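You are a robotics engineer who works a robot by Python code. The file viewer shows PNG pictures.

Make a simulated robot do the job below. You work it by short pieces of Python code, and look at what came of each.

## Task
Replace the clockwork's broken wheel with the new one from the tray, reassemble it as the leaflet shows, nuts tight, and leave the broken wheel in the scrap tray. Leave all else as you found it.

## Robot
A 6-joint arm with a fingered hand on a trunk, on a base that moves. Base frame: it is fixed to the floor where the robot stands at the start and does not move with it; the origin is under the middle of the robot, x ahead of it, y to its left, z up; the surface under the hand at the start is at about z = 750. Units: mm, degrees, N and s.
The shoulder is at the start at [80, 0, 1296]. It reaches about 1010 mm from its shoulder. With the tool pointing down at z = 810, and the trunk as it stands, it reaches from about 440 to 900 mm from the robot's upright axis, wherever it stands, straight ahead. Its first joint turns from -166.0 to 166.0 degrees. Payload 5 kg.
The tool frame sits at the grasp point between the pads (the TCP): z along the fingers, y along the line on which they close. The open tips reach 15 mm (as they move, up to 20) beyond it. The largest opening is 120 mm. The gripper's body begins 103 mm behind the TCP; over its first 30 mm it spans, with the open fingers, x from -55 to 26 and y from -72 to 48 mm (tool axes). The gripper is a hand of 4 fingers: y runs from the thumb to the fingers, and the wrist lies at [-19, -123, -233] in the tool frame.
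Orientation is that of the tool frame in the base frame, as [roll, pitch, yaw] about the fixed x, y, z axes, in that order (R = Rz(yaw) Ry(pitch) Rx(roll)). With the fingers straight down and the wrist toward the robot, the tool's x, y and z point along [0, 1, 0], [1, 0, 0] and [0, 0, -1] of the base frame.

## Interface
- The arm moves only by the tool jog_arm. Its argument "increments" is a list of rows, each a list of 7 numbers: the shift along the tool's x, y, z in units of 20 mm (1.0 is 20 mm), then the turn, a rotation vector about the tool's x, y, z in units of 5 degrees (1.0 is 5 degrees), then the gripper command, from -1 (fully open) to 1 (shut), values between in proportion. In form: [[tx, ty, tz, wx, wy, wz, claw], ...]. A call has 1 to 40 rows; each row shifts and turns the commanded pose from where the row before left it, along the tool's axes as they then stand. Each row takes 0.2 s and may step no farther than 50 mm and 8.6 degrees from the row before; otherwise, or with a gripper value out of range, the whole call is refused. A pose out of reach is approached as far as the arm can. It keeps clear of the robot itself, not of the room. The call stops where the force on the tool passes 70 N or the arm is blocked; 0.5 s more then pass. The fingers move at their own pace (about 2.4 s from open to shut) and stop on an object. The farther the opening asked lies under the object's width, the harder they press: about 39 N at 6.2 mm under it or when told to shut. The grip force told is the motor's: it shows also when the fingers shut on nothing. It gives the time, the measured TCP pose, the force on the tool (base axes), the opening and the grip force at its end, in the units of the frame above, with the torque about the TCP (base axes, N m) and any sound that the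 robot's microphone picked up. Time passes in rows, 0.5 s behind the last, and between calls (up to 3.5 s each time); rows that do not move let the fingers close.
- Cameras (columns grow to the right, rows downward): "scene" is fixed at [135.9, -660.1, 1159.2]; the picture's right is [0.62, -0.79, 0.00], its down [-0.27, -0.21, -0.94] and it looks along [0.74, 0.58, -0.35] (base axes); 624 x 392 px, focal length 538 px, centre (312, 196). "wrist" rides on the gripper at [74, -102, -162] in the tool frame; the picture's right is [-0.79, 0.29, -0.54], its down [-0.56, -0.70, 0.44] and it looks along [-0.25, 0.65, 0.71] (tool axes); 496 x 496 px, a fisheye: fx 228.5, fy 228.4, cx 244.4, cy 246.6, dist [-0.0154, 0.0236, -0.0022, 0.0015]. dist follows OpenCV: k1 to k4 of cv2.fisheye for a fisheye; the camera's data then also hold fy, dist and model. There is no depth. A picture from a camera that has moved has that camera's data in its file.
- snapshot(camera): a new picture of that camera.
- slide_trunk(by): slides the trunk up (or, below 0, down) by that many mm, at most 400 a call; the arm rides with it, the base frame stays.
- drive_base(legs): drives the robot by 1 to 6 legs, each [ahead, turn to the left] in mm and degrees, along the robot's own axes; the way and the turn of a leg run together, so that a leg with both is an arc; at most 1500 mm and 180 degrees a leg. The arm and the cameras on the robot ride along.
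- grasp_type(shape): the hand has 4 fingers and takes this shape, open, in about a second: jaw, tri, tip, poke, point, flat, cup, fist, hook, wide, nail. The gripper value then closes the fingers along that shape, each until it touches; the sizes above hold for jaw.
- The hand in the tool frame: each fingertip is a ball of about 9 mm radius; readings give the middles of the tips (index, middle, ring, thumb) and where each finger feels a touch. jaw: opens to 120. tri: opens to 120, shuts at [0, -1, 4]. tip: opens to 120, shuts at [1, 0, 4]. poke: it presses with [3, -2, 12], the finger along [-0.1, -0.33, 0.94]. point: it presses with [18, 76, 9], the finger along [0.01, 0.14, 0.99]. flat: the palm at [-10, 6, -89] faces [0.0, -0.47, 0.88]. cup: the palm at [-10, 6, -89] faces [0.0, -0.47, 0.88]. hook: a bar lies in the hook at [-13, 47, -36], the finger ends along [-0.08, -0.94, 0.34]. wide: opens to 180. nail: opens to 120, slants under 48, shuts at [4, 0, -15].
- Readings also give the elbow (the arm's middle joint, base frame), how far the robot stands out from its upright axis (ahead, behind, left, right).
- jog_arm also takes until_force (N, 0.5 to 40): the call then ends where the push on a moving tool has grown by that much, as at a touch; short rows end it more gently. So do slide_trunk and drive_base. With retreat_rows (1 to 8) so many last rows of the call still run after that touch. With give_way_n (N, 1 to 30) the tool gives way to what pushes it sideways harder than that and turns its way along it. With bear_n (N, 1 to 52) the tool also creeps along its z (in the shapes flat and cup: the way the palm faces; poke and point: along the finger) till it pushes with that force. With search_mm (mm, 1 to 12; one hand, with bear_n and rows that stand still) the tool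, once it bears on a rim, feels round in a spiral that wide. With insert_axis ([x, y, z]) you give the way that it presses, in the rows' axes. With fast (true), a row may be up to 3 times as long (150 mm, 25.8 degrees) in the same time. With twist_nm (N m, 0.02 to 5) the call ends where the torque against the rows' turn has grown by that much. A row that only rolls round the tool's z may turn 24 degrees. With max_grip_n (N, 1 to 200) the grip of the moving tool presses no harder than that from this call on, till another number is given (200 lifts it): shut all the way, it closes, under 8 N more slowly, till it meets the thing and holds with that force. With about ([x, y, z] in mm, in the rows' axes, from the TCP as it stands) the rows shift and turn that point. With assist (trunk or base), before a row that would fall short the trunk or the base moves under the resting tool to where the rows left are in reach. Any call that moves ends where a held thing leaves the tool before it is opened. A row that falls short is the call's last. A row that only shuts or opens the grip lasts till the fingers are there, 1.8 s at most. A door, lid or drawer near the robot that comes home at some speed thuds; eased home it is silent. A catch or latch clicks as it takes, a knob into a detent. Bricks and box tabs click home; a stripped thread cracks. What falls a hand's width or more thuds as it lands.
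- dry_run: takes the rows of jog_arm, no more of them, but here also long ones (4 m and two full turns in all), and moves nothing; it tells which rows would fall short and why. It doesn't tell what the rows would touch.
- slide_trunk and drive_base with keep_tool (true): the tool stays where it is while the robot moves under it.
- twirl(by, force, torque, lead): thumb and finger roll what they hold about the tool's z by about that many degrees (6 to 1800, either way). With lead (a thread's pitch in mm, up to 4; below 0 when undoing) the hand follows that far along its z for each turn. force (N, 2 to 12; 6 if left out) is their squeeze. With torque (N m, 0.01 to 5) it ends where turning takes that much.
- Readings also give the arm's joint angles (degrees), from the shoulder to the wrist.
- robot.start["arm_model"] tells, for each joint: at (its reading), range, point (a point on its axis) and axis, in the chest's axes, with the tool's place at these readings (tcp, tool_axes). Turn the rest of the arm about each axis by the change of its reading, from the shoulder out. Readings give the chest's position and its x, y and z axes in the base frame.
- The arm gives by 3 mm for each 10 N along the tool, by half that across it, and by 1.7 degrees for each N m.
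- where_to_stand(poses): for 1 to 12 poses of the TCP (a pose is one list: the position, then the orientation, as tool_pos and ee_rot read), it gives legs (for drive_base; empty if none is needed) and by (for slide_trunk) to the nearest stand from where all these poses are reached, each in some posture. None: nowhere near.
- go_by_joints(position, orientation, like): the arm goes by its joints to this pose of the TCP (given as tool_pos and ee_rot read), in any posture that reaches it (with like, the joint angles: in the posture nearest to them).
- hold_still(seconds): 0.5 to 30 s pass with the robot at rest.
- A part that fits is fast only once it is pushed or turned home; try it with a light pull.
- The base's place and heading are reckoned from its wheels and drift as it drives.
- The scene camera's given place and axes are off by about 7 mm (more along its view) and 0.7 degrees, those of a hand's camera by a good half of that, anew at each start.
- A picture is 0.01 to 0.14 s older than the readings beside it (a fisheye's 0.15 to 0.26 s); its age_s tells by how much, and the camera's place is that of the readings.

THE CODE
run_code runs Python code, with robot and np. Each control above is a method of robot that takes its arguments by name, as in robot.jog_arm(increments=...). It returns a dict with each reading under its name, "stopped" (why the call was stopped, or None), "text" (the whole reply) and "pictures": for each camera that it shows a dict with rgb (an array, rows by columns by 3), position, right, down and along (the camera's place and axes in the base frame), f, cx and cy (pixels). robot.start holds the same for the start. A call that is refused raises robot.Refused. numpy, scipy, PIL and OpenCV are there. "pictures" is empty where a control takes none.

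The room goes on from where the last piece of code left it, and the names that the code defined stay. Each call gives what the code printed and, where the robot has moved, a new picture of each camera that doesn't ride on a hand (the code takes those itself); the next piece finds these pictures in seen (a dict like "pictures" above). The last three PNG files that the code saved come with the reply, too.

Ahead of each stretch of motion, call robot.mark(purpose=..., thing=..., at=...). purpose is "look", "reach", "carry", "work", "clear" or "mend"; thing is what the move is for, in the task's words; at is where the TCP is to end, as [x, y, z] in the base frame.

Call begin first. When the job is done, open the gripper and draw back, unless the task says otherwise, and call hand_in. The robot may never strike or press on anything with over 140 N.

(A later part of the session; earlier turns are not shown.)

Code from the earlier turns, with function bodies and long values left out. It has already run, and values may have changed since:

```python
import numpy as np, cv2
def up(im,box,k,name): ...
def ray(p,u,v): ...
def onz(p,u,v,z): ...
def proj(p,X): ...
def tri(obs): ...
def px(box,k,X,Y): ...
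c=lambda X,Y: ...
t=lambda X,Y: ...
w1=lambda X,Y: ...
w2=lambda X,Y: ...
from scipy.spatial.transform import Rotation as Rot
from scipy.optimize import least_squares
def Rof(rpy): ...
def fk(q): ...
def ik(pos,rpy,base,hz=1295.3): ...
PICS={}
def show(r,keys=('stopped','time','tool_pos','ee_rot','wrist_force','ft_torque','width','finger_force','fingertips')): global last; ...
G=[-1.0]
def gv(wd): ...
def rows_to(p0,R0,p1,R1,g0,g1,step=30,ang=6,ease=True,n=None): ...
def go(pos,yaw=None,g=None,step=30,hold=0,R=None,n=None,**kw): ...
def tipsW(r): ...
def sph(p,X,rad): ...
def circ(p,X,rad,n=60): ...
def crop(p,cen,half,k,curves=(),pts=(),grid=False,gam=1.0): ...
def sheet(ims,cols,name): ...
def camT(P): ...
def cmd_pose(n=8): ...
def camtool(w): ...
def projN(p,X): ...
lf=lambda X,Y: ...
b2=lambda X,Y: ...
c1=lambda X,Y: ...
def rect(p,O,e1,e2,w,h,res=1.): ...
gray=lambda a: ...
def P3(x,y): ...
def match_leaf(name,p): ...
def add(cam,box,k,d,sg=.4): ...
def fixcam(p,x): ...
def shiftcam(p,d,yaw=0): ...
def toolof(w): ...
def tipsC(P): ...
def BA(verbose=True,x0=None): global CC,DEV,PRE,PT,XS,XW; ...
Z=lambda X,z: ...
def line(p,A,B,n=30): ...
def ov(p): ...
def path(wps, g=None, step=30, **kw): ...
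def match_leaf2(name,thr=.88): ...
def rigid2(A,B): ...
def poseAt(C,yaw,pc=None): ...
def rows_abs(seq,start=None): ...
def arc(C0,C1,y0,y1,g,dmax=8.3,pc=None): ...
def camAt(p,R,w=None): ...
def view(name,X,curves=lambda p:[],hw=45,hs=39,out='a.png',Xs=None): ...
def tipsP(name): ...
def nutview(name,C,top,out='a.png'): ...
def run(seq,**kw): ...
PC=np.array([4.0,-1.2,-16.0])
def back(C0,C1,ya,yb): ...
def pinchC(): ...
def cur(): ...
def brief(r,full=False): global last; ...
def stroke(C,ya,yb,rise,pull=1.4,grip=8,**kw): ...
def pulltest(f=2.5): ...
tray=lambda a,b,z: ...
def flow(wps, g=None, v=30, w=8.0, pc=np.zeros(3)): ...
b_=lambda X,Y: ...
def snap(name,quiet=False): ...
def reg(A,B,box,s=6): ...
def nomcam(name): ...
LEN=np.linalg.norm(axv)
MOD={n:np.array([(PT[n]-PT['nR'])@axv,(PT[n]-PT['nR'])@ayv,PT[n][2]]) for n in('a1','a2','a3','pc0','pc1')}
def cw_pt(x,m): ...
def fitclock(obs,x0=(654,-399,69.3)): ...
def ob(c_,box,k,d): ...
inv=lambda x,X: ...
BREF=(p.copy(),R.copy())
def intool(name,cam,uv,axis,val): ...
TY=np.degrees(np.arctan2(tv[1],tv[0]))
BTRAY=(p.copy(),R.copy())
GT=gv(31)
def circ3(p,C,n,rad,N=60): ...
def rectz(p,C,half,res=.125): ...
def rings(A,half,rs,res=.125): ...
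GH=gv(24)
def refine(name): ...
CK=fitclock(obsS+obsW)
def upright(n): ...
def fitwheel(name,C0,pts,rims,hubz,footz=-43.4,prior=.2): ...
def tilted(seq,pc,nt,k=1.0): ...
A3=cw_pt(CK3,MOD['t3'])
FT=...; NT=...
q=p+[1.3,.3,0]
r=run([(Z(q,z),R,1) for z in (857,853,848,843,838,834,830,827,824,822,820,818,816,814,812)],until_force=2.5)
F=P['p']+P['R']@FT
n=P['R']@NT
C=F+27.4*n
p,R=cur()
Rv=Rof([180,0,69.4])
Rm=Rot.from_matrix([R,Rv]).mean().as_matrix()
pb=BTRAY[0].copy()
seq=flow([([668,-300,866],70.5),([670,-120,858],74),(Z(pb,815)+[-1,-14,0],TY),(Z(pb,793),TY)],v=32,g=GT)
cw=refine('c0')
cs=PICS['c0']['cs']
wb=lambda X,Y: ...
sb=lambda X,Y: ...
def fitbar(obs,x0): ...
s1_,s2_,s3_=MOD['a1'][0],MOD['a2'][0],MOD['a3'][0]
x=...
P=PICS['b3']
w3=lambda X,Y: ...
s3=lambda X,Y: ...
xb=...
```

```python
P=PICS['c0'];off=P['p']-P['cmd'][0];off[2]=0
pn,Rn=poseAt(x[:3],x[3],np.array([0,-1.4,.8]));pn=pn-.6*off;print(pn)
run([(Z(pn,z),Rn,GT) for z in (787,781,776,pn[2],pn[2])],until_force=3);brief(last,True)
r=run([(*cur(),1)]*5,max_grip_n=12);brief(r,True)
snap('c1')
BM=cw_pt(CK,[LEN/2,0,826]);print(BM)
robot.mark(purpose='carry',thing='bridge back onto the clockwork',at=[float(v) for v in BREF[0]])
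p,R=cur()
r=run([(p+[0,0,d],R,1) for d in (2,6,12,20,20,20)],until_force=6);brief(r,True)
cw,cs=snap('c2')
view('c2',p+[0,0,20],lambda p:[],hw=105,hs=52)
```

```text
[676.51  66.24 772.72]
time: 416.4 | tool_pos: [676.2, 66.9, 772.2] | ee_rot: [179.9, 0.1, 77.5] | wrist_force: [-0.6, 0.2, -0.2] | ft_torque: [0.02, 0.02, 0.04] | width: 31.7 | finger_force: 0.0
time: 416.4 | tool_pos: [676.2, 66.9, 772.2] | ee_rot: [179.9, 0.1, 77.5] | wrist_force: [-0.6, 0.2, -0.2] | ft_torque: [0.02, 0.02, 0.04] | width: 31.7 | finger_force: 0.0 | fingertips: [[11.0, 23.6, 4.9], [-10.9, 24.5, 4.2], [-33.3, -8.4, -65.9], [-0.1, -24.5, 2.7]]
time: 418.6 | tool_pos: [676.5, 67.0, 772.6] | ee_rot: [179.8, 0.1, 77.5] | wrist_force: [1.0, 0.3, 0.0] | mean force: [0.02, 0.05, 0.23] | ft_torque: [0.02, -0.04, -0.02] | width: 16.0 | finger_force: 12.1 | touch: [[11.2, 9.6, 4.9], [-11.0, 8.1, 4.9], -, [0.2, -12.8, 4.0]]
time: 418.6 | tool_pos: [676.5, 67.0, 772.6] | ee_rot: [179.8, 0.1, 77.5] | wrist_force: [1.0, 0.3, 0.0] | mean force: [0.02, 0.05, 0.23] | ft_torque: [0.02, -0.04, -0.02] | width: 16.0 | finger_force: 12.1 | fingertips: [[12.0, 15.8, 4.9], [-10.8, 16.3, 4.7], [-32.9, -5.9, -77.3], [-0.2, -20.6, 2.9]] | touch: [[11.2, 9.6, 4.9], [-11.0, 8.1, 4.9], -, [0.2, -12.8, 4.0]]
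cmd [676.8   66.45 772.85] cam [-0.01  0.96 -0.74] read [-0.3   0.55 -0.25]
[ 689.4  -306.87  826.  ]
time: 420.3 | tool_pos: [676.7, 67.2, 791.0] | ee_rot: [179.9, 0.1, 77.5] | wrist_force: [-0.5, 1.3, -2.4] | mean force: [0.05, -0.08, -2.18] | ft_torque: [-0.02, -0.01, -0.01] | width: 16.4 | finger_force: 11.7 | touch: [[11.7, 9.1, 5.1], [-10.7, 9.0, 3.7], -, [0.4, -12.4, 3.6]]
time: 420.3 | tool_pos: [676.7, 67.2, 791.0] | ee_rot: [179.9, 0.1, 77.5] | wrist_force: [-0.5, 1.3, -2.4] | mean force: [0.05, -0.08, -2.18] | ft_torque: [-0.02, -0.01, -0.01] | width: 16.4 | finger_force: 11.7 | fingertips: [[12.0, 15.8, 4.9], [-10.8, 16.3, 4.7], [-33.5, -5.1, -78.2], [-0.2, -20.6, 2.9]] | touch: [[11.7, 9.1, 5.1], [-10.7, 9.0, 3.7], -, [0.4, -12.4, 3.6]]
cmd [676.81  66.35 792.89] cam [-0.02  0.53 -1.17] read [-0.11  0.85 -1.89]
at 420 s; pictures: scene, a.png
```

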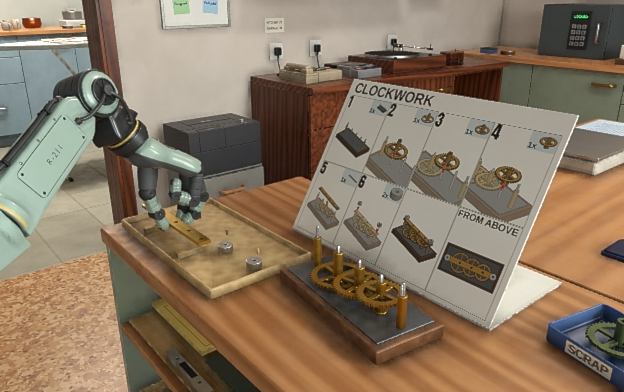

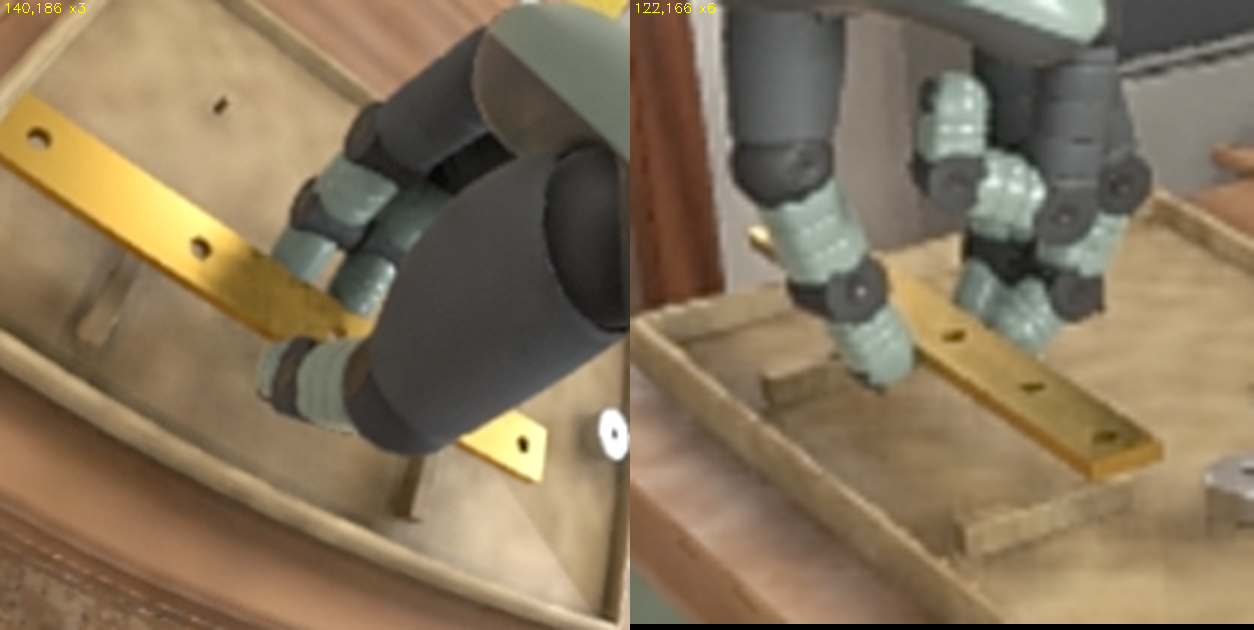

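```python
PBT=np.array([-.3,-1.3,0.5])
p,R=cur();B0=p+R@PBT
seq=flow([(B0+[0,-14,34],77),([672,-80,864],74),(Z(BM,864)+[-3,25,0],69.8),(Z(BM,848.5),69.3)],pc=PBT,v=26)
run(seq+[seq[-1]]*3);brief(last,True)
snap('c3');cw=refine('c3');cs=PICS['c3']['cs']
up(cw['rgb'],(110,170,360,400),5,'a.png')
up(cs['rgb'],(280,190,450,340),7,'b.png')
```

```text
time: 424.6 | tool_pos: [689.6, -309.5, 847.6] | ee_rot: [-180.0, 0.1, 69.3] | wrist_force: [-0.2, 0.3, -2.4] | mean force: [-0.23, -0.61, -2.62] | ft_torque: [-0.03, -0.01, 0.02] | width: 16.2 | finger_force: 12.6 | touch: [[11.9, 10.7, 4.8], [-11.1, 9.4, 3.9], -, [0.5, -11.5, 2.9]]
time: 424.6 | tool_pos: [689.6, -309.5, 847.6] | ee_rot: [-180.0, 0.1, 69.3] | wrist_force: [-0.2, 0.3, -2.4] | mean force: [-0.23, -0.61, -2.62] | ft_torque: [-0.03, -0.01, 0.02] | width: 16.2 | finger_force: 12.6 | fingertips: [[12.0, 15.8, 4.9], [-10.8, 16.3, 4.7], [-33.5, -5.1, -78.2], [1.2, -20.2, 2.5]] | touch: [[11.9, 10.7, 4.8], [-11.1, 9.4, 3.9], -, [0.5, -11.5, 2.9]]
cmd [ 690.53 -307.16  849.27] cam [ 0.22 -1.56 -1.48] read [-0.93 -2.34 -1.67]
c3 23 pts; true-cmd [-0.15 -1.21 -1.83] +- [0.17 0.2  0.29] rot [-0.    0.03 -0.01] rms 0.07
at 425 s; pictures: scene, a.png, b.png
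```

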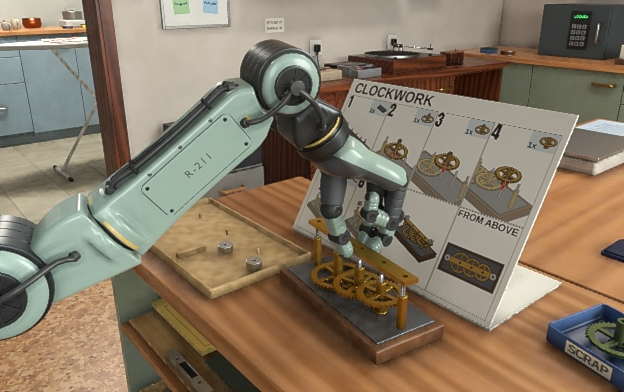

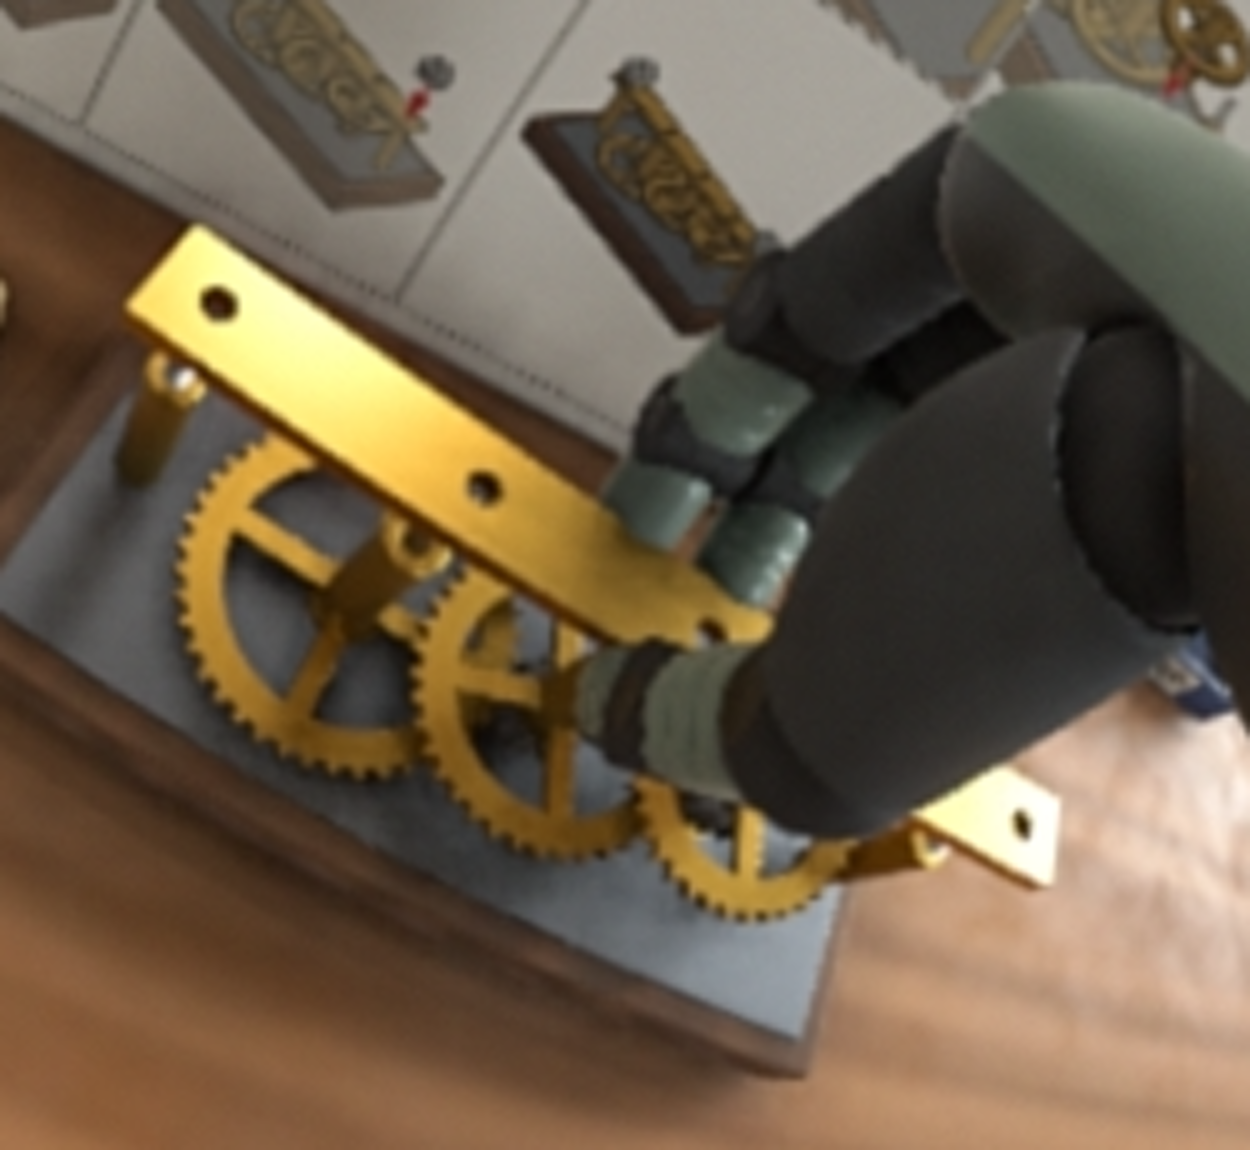

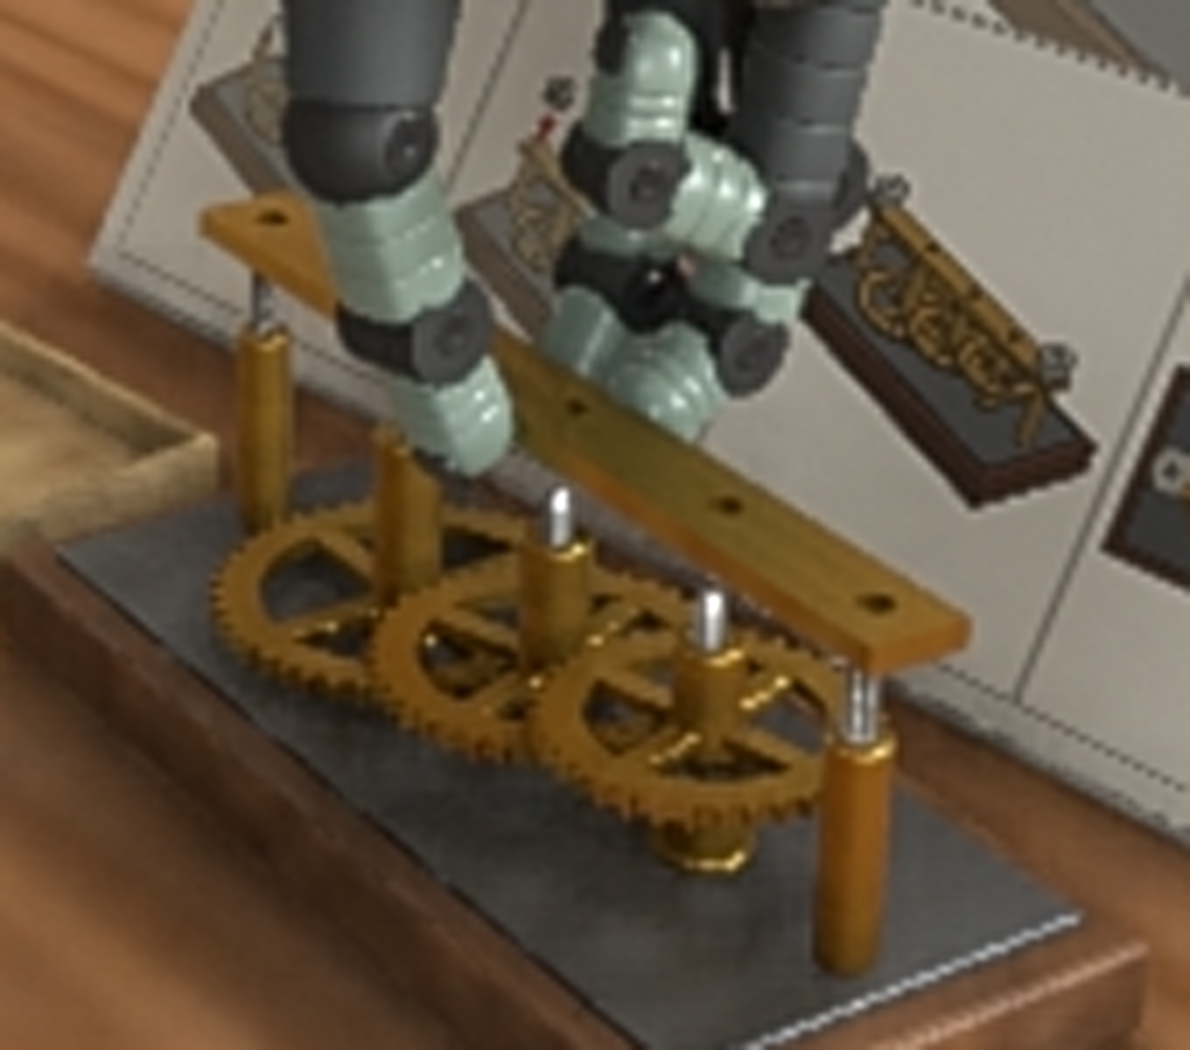

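```python
P=PICS['c3']
xb,hR,hL=fitbar([(cw,LEN,w3(219,302)),(cw,s1_,w3(485,488)),(cw,0,w3(1022,824)),(cs,0,s3(878,602)),(cs,s3_,s3(728,504)),(cs,s2_,s3(575,407)),(cs,LEN,s3(272,218))],[688,-307,854,69.4,0])
MOD['pL']=np.array([LEN,0,819.5]);MOD['pR']=np.array([0,0,819.5])
CKc=fitclock(ob(cs,(280,190),7,dict(t2=(560,488),t3=(712,591),pR=(859,742),pL=(263,333),pc2=(1082,916),pc0=(57,548)))+ob(cw,(110,170),5,dict(pL=(175,378),pR=(930,848),h1=(417,542),pc1=(797,1038))))
print(hR,hL);print(cw_pt(CKc,MOD['sR']),cw_pt(CKc,MOD['sL']));print(cw_pt(CK,MOD['sR']),cw_pt(CK,MOD['sL']))
```

```text
bar [ 689.62 -308.78  846.8    69.25   -0.13] res [ 0.5  0.4  0.2 -0.2 -0.2 -0.6 -0.1 -0.  -0.5  0.1 -0.7 -0.1  0.2 -0. ]
clock [ 654.63 -398.37   69.42] res {'t2s': array([-0.3,  0.3]), 't3s': array([-0.2,  0.2]), 'pRs': array([-0.2, -0.3]), 'pLs': array([ 0.1, -0. ]), 'pc2s': array([-0.1,  0.7]), 'pc0s': array([-0.1,  0.5]), 'pLw': array([ 0.6, -0.3]), 'pRw': array([-0.2, -1.1]), 'h1w': array([-0.4,  0.2]), 'pc1w': array([0.8, 0.1])}
[ 655.04 -400.07  847.02] [ 724.2  -217.48  846.58]
[ 654.63 -398.37  837.5 ] [ 723.28 -215.58  837.5 ]
[ 654.9 -398.2  837.5] [ 723.9  -215.54  837.5 ]
at 425 s; pictures: none, as the robot has not moved
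```

```python
p,R=cur();q=p+[-.45,1.8,0];R1=Rof([0,0,.1])@R
robot.mark(purpose='work',thing='bridge: seat it on studs and arbors',at=[float(v) for v in Z(q,827)])
r=run([(q-[0,0,d],R1,1) for d in (0,1,2.5,4,5.5,7,9,11,11,11)],until_force=3);brief(r,True)
snap('c4');cw=refine('c4');cs=PICS['c4']['cs']
print(PICS['c4']['p']-P['p'])
up(cw['rgb'],(110,170,360,400),4,'a.png')
up(cs['rgb'],(280,190,450,340),6,'b.png')
```

```text
time: 426.8 | tool_pos: [690.1, -305.6, 836.5] | ee_rot: [-180.0, 0.1, 69.3] | wrist_force: [-0.6, -0.6, -1.5] | mean force: [0.51, -0.89, -1.79] | ft_torque: [-0.02, 0.02, -0.03] | width: 16.2 | finger_force: 11.5 | touch: [[11.5, 9.2, 4.8], [-11.1, 8.5, 4.1], -, [-0.3, -13.1, 3.4]]
time: 426.8 | tool_pos: [690.1, -305.6, 836.5] | ee_rot: [-180.0, 0.1, 69.3] | wrist_force: [-0.6, -0.6, -1.5] | mean force: [0.51, -0.89, -1.79] | ft_torque: [-0.02, 0.02, -0.03] | width: 16.2 | finger_force: 11.5 | fingertips: [[11.0, 16.0, 5.0], [-10.8, 16.3, 4.7], [-33.5, -5.1, -78.2], [-1.0, -19.5, 2.9]] | touch: [[11.5, 9.2, 4.8], [-11.1, 8.5, 4.1], -, [-0.3, -13.1, 3.4]]
cmd [ 689.97 -304.98  838.4 ] cam [-0.16  0.44 -0.16] read [ 0.13 -0.62 -1.9 ]
c4 22 pts; true-cmd [ 0.32 -0.28 -0.51] +- [0.18 0.22 0.27] rot [-0.08 -0.02 -0.05] rms 0.08
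[-0.09  3.1  -9.55]
at 427 s; pictures: scene, a.png, b.png
```

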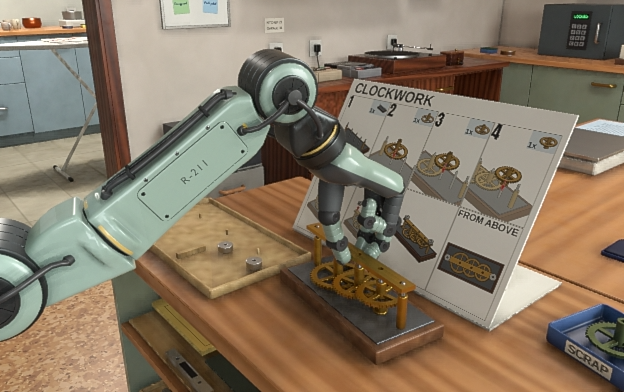

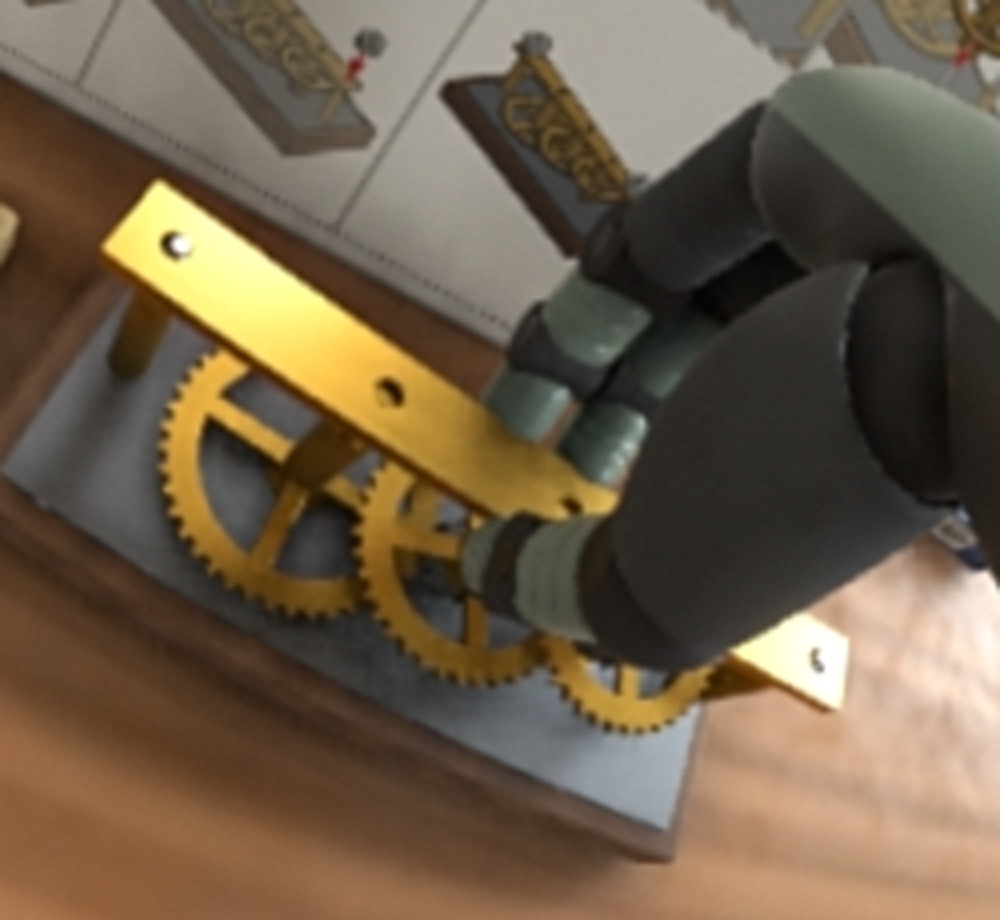

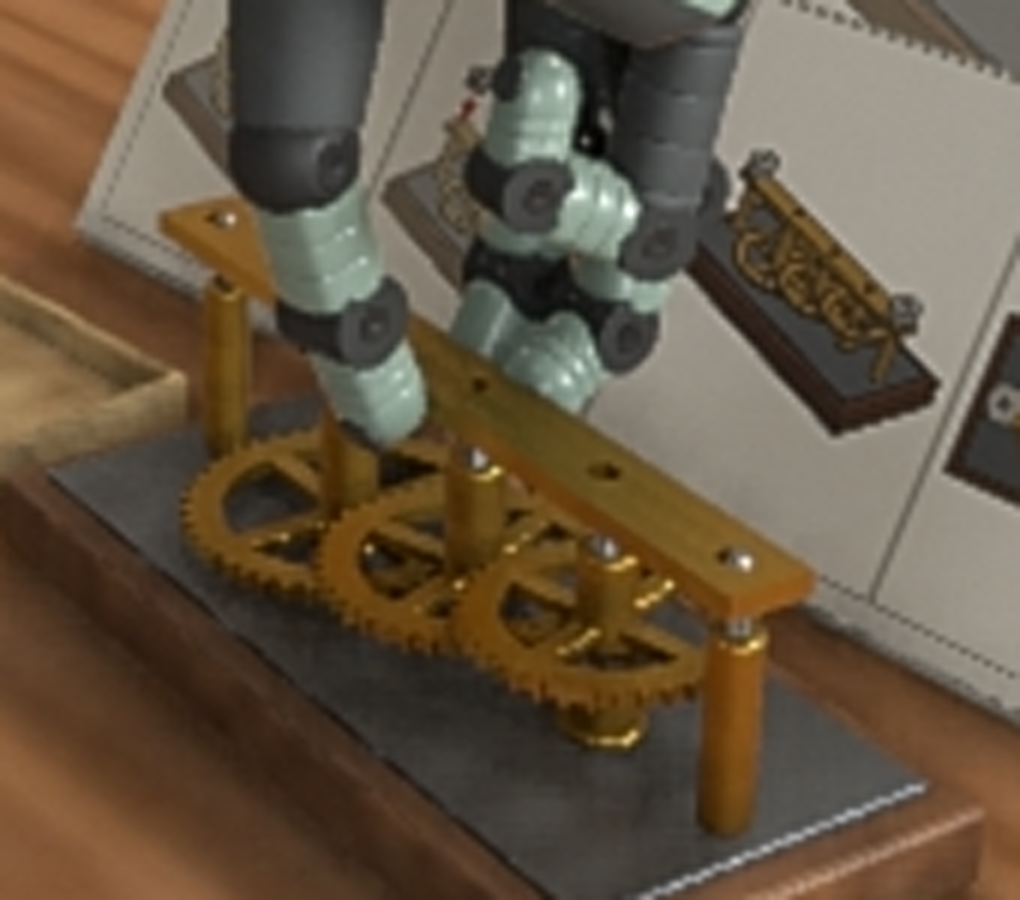

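```python
p,R=cur();q=p+[-.3,-.7,0]
r=run([(q-[0,0,d],R,1) for d in (1.5,3,4.5,6,8,10,12,14,16,18)],until_force=5);brief(r,True)
snap('c5');cw=refine('c5');cs=PICS['c5']['cs']
print(PICS['c5']['p'],PICS['b2']['p'])
up(cw['rgb'],(110,170,360,400),4,'a.png')
up(np.hstack([cs['rgb'][215:335,295:435],PICS['b2']['s']['rgb'][215:335,295:435]]),(0,0,280,120),5,'b.png')
```

```text
time: 429.3 | tool_pos: [690.8, -305.8, 827.7] | ee_rot: [-180.0, 0.1, 69.3] | wrist_force: [0.3, -0.1, -0.4] | ft_torque: [-0.04, 0.02, -0.02] | width: 16.5 | finger_force: 11.8 | touch: [[11.2, 8.9, 5.0], [-11.4, 9.0, 4.2], -, [0.3, -13.0, 2.2]] | stopped in row 10: the force on the tool changed by as much as was asked; the commanded pose now lies on the row's line, as far along as the tool got
time: 429.3 | tool_pos: [690.8, -305.8, 827.7] | ee_rot: [-180.0, 0.1, 69.3] | wrist_force: [0.3, -0.1, -0.4] | ft_torque: [-0.04, 0.02, -0.02] | width: 16.5 | finger_force: 11.8 | fingertips: [[11.0, 16.0, 5.0], [-11.8, 15.8, 3.6], [-33.5, -5.1, -78.2], [-1.0, -19.5, 2.9]] | touch: [[11.2, 8.9, 5.0], [-11.4, 9.0, 4.2], -, [0.3, -13.0, 2.2]] | stopped in row 10: the force on the tool changed by as much as was asked; the commanded pose now lies on the row's line, as far along as the tool got
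cmd [ 689.99 -305.52  826.23] cam [ 0.49 -0.36  0.59] read [ 0.81 -0.28  1.47]
c5 22 pts; true-cmd [ 0.98 -0.1   0.13] +- [0.19 0.21 0.27] rot [-0.05  0.02 -0.04] rms 0.06
[ 690.97 -305.62  826.36] [ 690.13 -307.18  826.05]
at 429 s; pictures: scene, a.png, b.png
```

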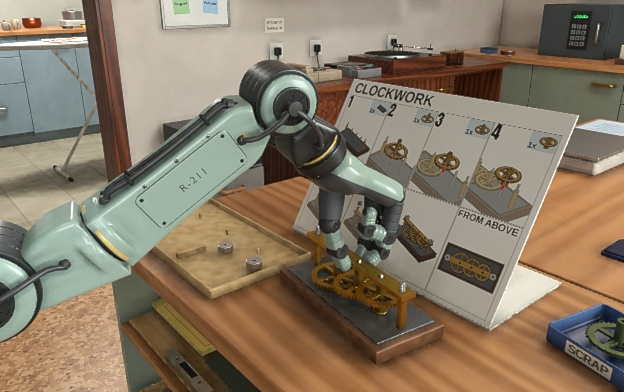

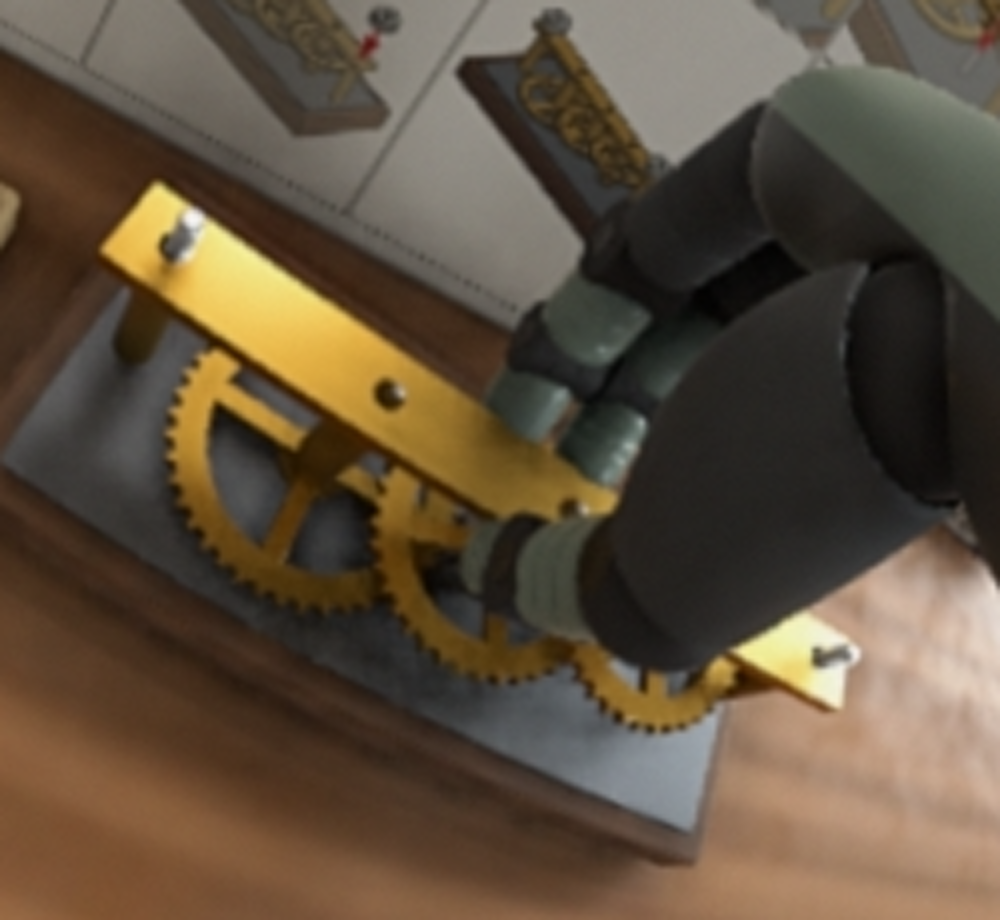

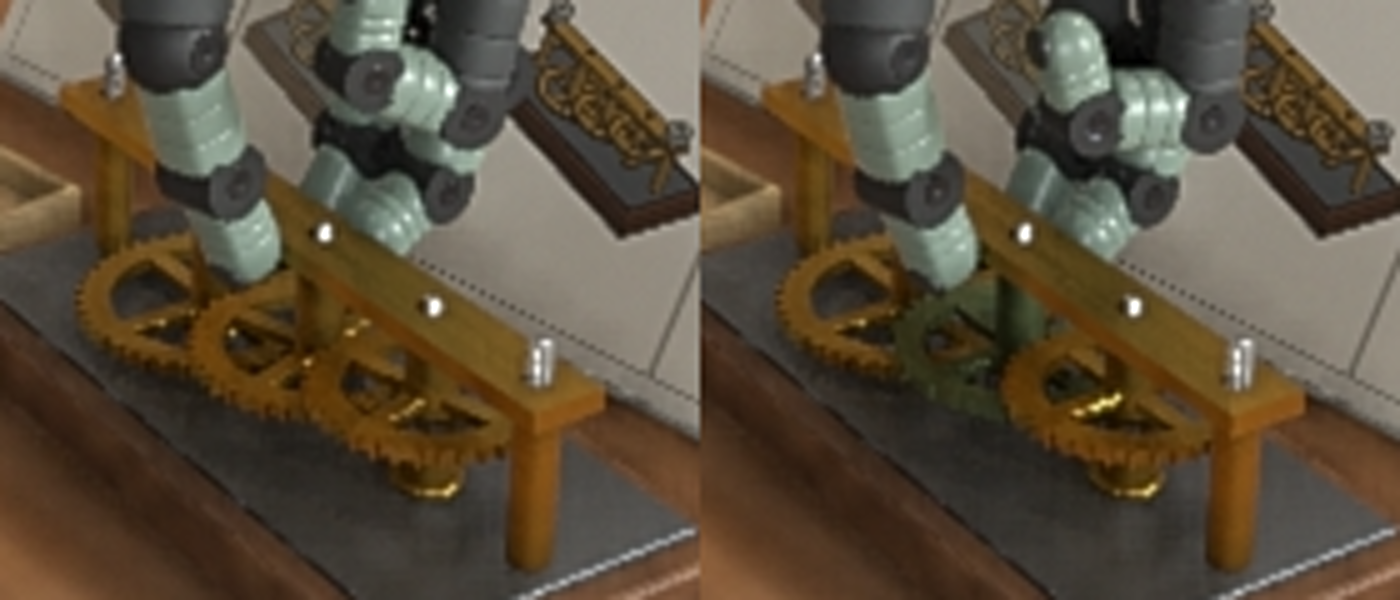

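```python
p,R=cur()
robot.mark(purpose='clear',thing='bridge, seated',at=[684,-200,868])
seq=[(p,R,gv(36)),(p,R,gv(36)),(p+[0,0,6],R,gv(36))]
seq+=flow([(p+[0,2,30],69.5),([686,-260,868],71),([682,-190,868],74)],g=gv(36),v=26)[1:]
run(seq)
robot.mark(purpose='reach',thing='right nut in the tray',at=[float(v) for v in poseAt(Z(PT['N1'],766),TY)[0]])
brief(robot.grasp_type(shape='nail'),True);G[0]=-1
snap('d0')
N1=PT['N1'].copy();N2=PT['N2'].copy();GO=gv(36)
seq=flow([(Z(N1,850)+[0,-10,0],TY),(Z(N1,812),TY),(Z(N1,783),TY)],pc=PC,g=GO,v=14)
run(seq+[seq[-1]]*2);brief(last,True)
snap('d1');cw=refine('d1');cs=PICS['d1']['cs']
view('d1',N1,lambda p:[circ(p,N1,12.5,30)])
```

```text
time: 432.8 | tool_pos: [680.1, -189.5, 868.6] | ee_rot: [-179.8, 0.2, 74.1] | wrist_force: [0.3, -0.8, -0.1] | ft_torque: [0.02, 0.01, 0.01] | width: 35.2 | finger_force: 0.0
time: 433.7 | tool_pos: [680.1, -189.4, 868.6] | ee_rot: [-179.7, 0.1, 74.1] | wrist_force: [-0.6, 0.1, 0.3] | ft_torque: [0.01, -0.01, 0.0] | width: 115.1 | finger_force: 0.1 | fingertips: [[1.3, 68.6, 2.7], [-12.2, -4.9, -50.9], [-32.7, -8.3, -65.8], [-0.2, -68.9, 2.1]]
cmd [ 681.77 -190.67  867.54] cam [-1.04  2.34  2.78] read [-1.67  1.27  1.06]
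time: 436.7 | tool_pos: [678.6, -127.0, 767.4] | ee_rot: [-179.9, 0.1, 77.6] | wrist_force: [0.1, 0.3, 0.0] | mean force: [0.24, -0.16, -0.05] | ft_torque: [-0.02, 0.02, -0.04] | width: 36.5 | finger_force: 0.1
time: 436.7 | tool_pos: [678.6, -127.0, 767.4] | ee_rot: [-179.9, 0.1, 77.6] | wrist_force: [0.1, 0.3, 0.0] | mean force: [0.24, -0.16, -0.05] | ft_torque: [-0.02, 0.02, -0.04] | width: 36.5 | finger_force: 0.1 | fingertips: [[3.4, 27.3, -15.5], [-12.0, -4.5, -55.9], [-33.1, -8.3, -65.1], [3.3, -27.9, -16.9]]
cmd [ 679.98 -126.74  767.35] cam [-0.17 -0.18  0.63] read [-1.38 -0.26  0.05]
d1 23 pts; true-cmd [-0.57  0.62  0.04] +- [0.34 0.23 0.3 ] rot [-0.01  0.01 -0.01] rms 0.06
at 437 s; pictures: scene, a.png
```

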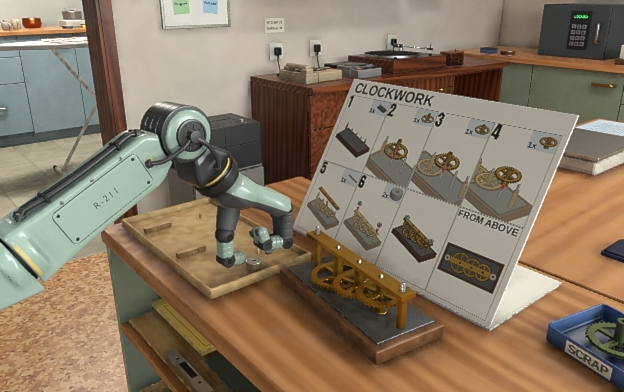

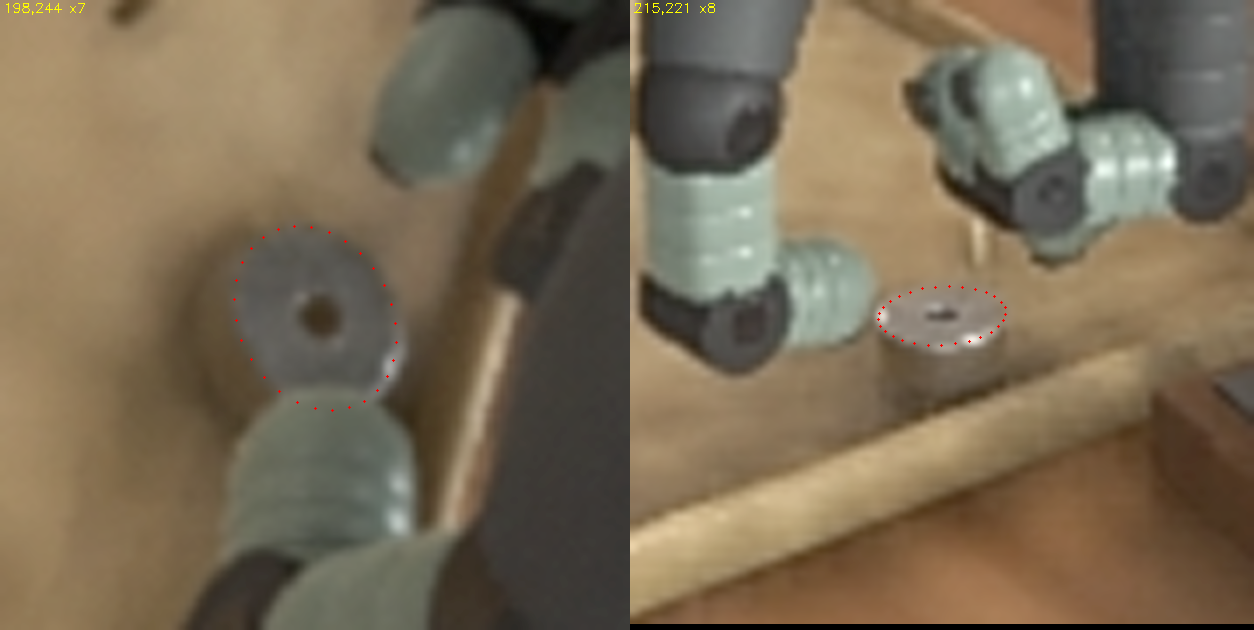

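```python
p,R=cur();q=p+[.3,-.5,0]
r=run([(Z(q,z),R,GO) for z in (762,757,754,752,750.5,749,747.5,746)],until_force=2);brief(r,True)
p,R=cur()
r=run([(p,R,1)]*5,max_grip_n=8);brief(r,True)
snap('d2')
robot.mark(purpose='carry',thing='right nut to its stud',at=[657,-401,824])
p,R=cur()
r=run([(p+[0,0,d],R,1) for d in (3,9,17,25,25,25)]);brief(r,True)
snap('d3');cw=refine('d3');cs=PICS['d3']['cs'];P=PICS['d3'];T=P['p']+P['R']@[4,-1.2,-19.7]
view('d3',T,lambda p:[circ(p,T,12.5,30),circ(p,T-[0,0,13.5],12.5,30)],hw=31,hs=22)
```

```text
time: 438.7 | tool_pos: [679.2, -127.2, 749.6] | ee_rot: [180.0, 0.0, 77.6] | wrist_force: [0.3, -0.3, 1.9] | ft_torque: [0.01, -0.02, 0.02] | width: 36.5 | finger_force: 0.0 | touch: [[8.4, 22.3, -6.3], -, -, -] | stopped in row 7: the force on the tool changed by as much as was asked; the commanded pose now lies on the row's line, as far along as the tool got
time: 438.7 | tool_pos: [679.2, -127.2, 749.6] | ee_rot: [180.0, 0.0, 77.6] | wrist_force: [0.3, -0.3, 1.9] | ft_torque: [0.01, -0.02, 0.02] | width: 36.5 | finger_force: 0.0 | fingertips: [[3.4, 27.3, -15.5], [-12.0, -4.5, -55.9], [-33.1, -8.3, -65.1], [3.3, -27.9, -16.9]] | touch: [[8.4, 22.3, -6.3], -, -, -] | stopped in row 7: the force on the tool changed by as much as was asked; the commanded pose now lies on the row's line, as far along as the tool got
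time: 440.7 | tool_pos: [679.4, -127.2, 749.2] | ee_rot: [180.0, 0.1, 77.6] | wrist_force: [-1.2, 0.5, 0.2] | mean force: [-0.07, 0.22, 0.72] | ft_torque: [0.01, 0.01, 0.01] | width: 19.5 | finger_force: 7.7 | touch: [[4.0, 11.1, -14.2], -, -, [3.6, -13.3, -17.0]]
time: 440.7 | tool_pos: [679.4, -127.2, 749.2] | ee_rot: [180.0, 0.1, 77.6] | wrist_force: [-1.2, 0.5, 0.2] | mean force: [-0.07, 0.22, 0.72] | ft_torque: [0.01, 0.01, 0.01] | width: 19.5 | finger_force: 7.7 | fingertips: [[4.5, 16.9, -14.2], [-11.1, -4.3, -68.0], [-33.0, -7.1, -76.4], [3.5, -20.8, -17.4]] | touch: [[4.0, 11.1, -14.2], -, -, [3.6, -13.3, -17.0]]
cmd [ 680.35 -127.45  750.31] cam [-0.56 -0.07 -0.7 ] read [-0.95  0.25 -1.11]
time: 442.0 | tool_pos: [680.8, -126.7, 774.3] | ee_rot: [180.0, 0.1, 77.6] | wrist_force: [0.3, 0.6, -0.2] | mean force: [-0.08, 0.26, -0.53] | ft_torque: [0.0, 0.0, 0.03] | width: 19.3 | finger_force: 7.8 | touch: [[4.3, 10.6, -15.3], -, -, [2.9, -12.6, -17.0]]
time: 442.0 | tool_pos: [680.8, -126.7, 774.3] | ee_rot: [180.0, 0.1, 77.6] | wrist_force: [0.3, 0.6, -0.2] | mean force: [-0.08, 0.26, -0.53] | ft_torque: [0.0, 0.0, 0.03] | width: 19.3 | finger_force: 7.8 | fingertips: [[3.6, 17.9, -14.6], [-10.5, -2.6, -69.0], [-33.2, -4.2, -77.2], [3.6, -20.3, -17.9]] | touch: [[4.3, 10.6, -15.3], -, -, [2.9, -12.6, -17.0]]
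cmd [ 680.37 -127.27  775.14] cam [ 0.4   0.35 -0.87] read [ 0.43  0.57 -0.84]
d3 22 pts; true-cmd [-0.12 -0.11 -1.51] +- [0.36 0.23 0.32] rot [-0.01  0.01  0.03] rms 0.05
at 442 s; pictures: scene, a.png
```

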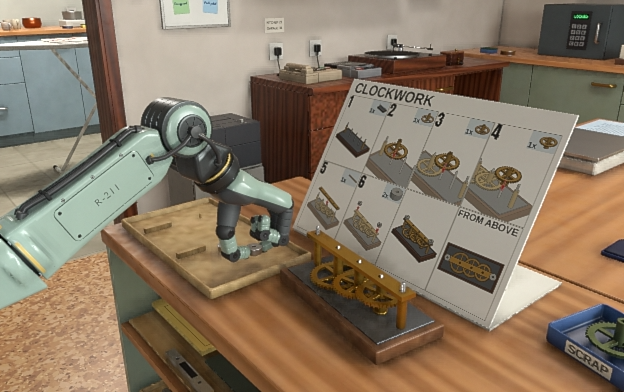

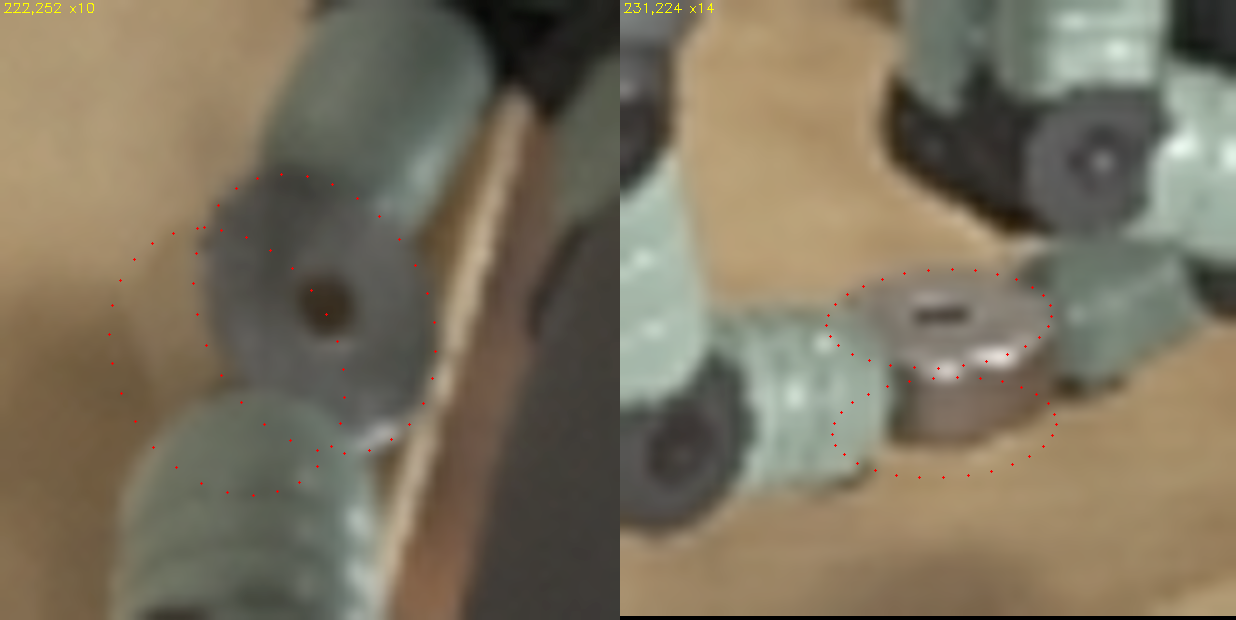

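```python
X,e=tri([(cw,*px((222,252),10,323,307)),(cs,*px((231,224),14,941-620,315))]);NTOP=P['R'].T@(X-P['p']);print(NTOP,e)
NB=NTOP+[0,0,13.8]
CK=(CK+CKc)/2;SR=cw_pt(CK,MOD['sR']);SL=cw_pt(CK,MOD['sL']);print(SR,SL)
p,R=cur();B0=p+R@NB
seq=flow([(B0+[-4,-6,45],TY+2),([664,-200,860],95),(Z(SR,860)+[1,30,0],128),(Z(SR,843),135)],pc=NB,v=27)
run(seq+[seq[-1]]*3);brief(last,True)
snap('d4');cw=refine('d4');cs=PICS['d4']['cs'];P=PICS['d4'];T=P['p']+P['R']@NTOP;print(T)
view('d4',T-[0,0,12],lambda p:[circ(p,T,12.5,30),line(p,SR,Z(SR,826),8)],hw=45,hs=26)
up(cw['rgb'],(140,130,300,330),5,'b.png')
```

```text
[  3.92  -0.93 -20.01] [0.09, 0.09]
[ 654.77 -398.28  837.5 ] [ 723.59 -215.56  837.5 ]
time: 445.8 | tool_pos: [659.7, -398.2, 836.0] | ee_rot: [-179.8, 0.1, 134.6] | wrist_force: [0.6, 0.2, 0.4] | mean force: [-0.13, -0.16, -0.45] | ft_torque: [-0.02, 0.02, -0.02] | width: 19.3 | finger_force: 8.3 | touch: [[3.9, 11.0, -14.6], -, -, [3.7, -13.0, -17.3]]
time: 445.8 | tool_pos: [659.7, -398.2, 836.0] | ee_rot: [-179.8, 0.1, 134.6] | wrist_force: [0.6, 0.2, 0.4] | mean force: [-0.13, -0.16, -0.45] | ft_torque: [-0.02, 0.02, -0.02] | width: 19.3 | finger_force: 8.3 | fingertips: [[3.6, 17.9, -14.6], [-10.5, -2.6, -69.0], [-33.2, -4.2, -77.2], [3.6, -20.3, -17.9]] | touch: [[3.9, 11.0, -14.6], -, -, [3.7, -13.0, -17.3]]
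cmd [ 658.2  -400.14  836.62] cam [ 1.94  1.82 -0.52] read [ 1.5   1.94 -0.62]
d4 21 pts; true-cmd [ 3.03  1.38 -0.76] +- [0.44 0.3  0.35] rot [-0.09 -0.01 -0.02] rms 0.09
[ 657.85 -396.58  855.88]
at 446 s; pictures: scene, a.png, b.png
```

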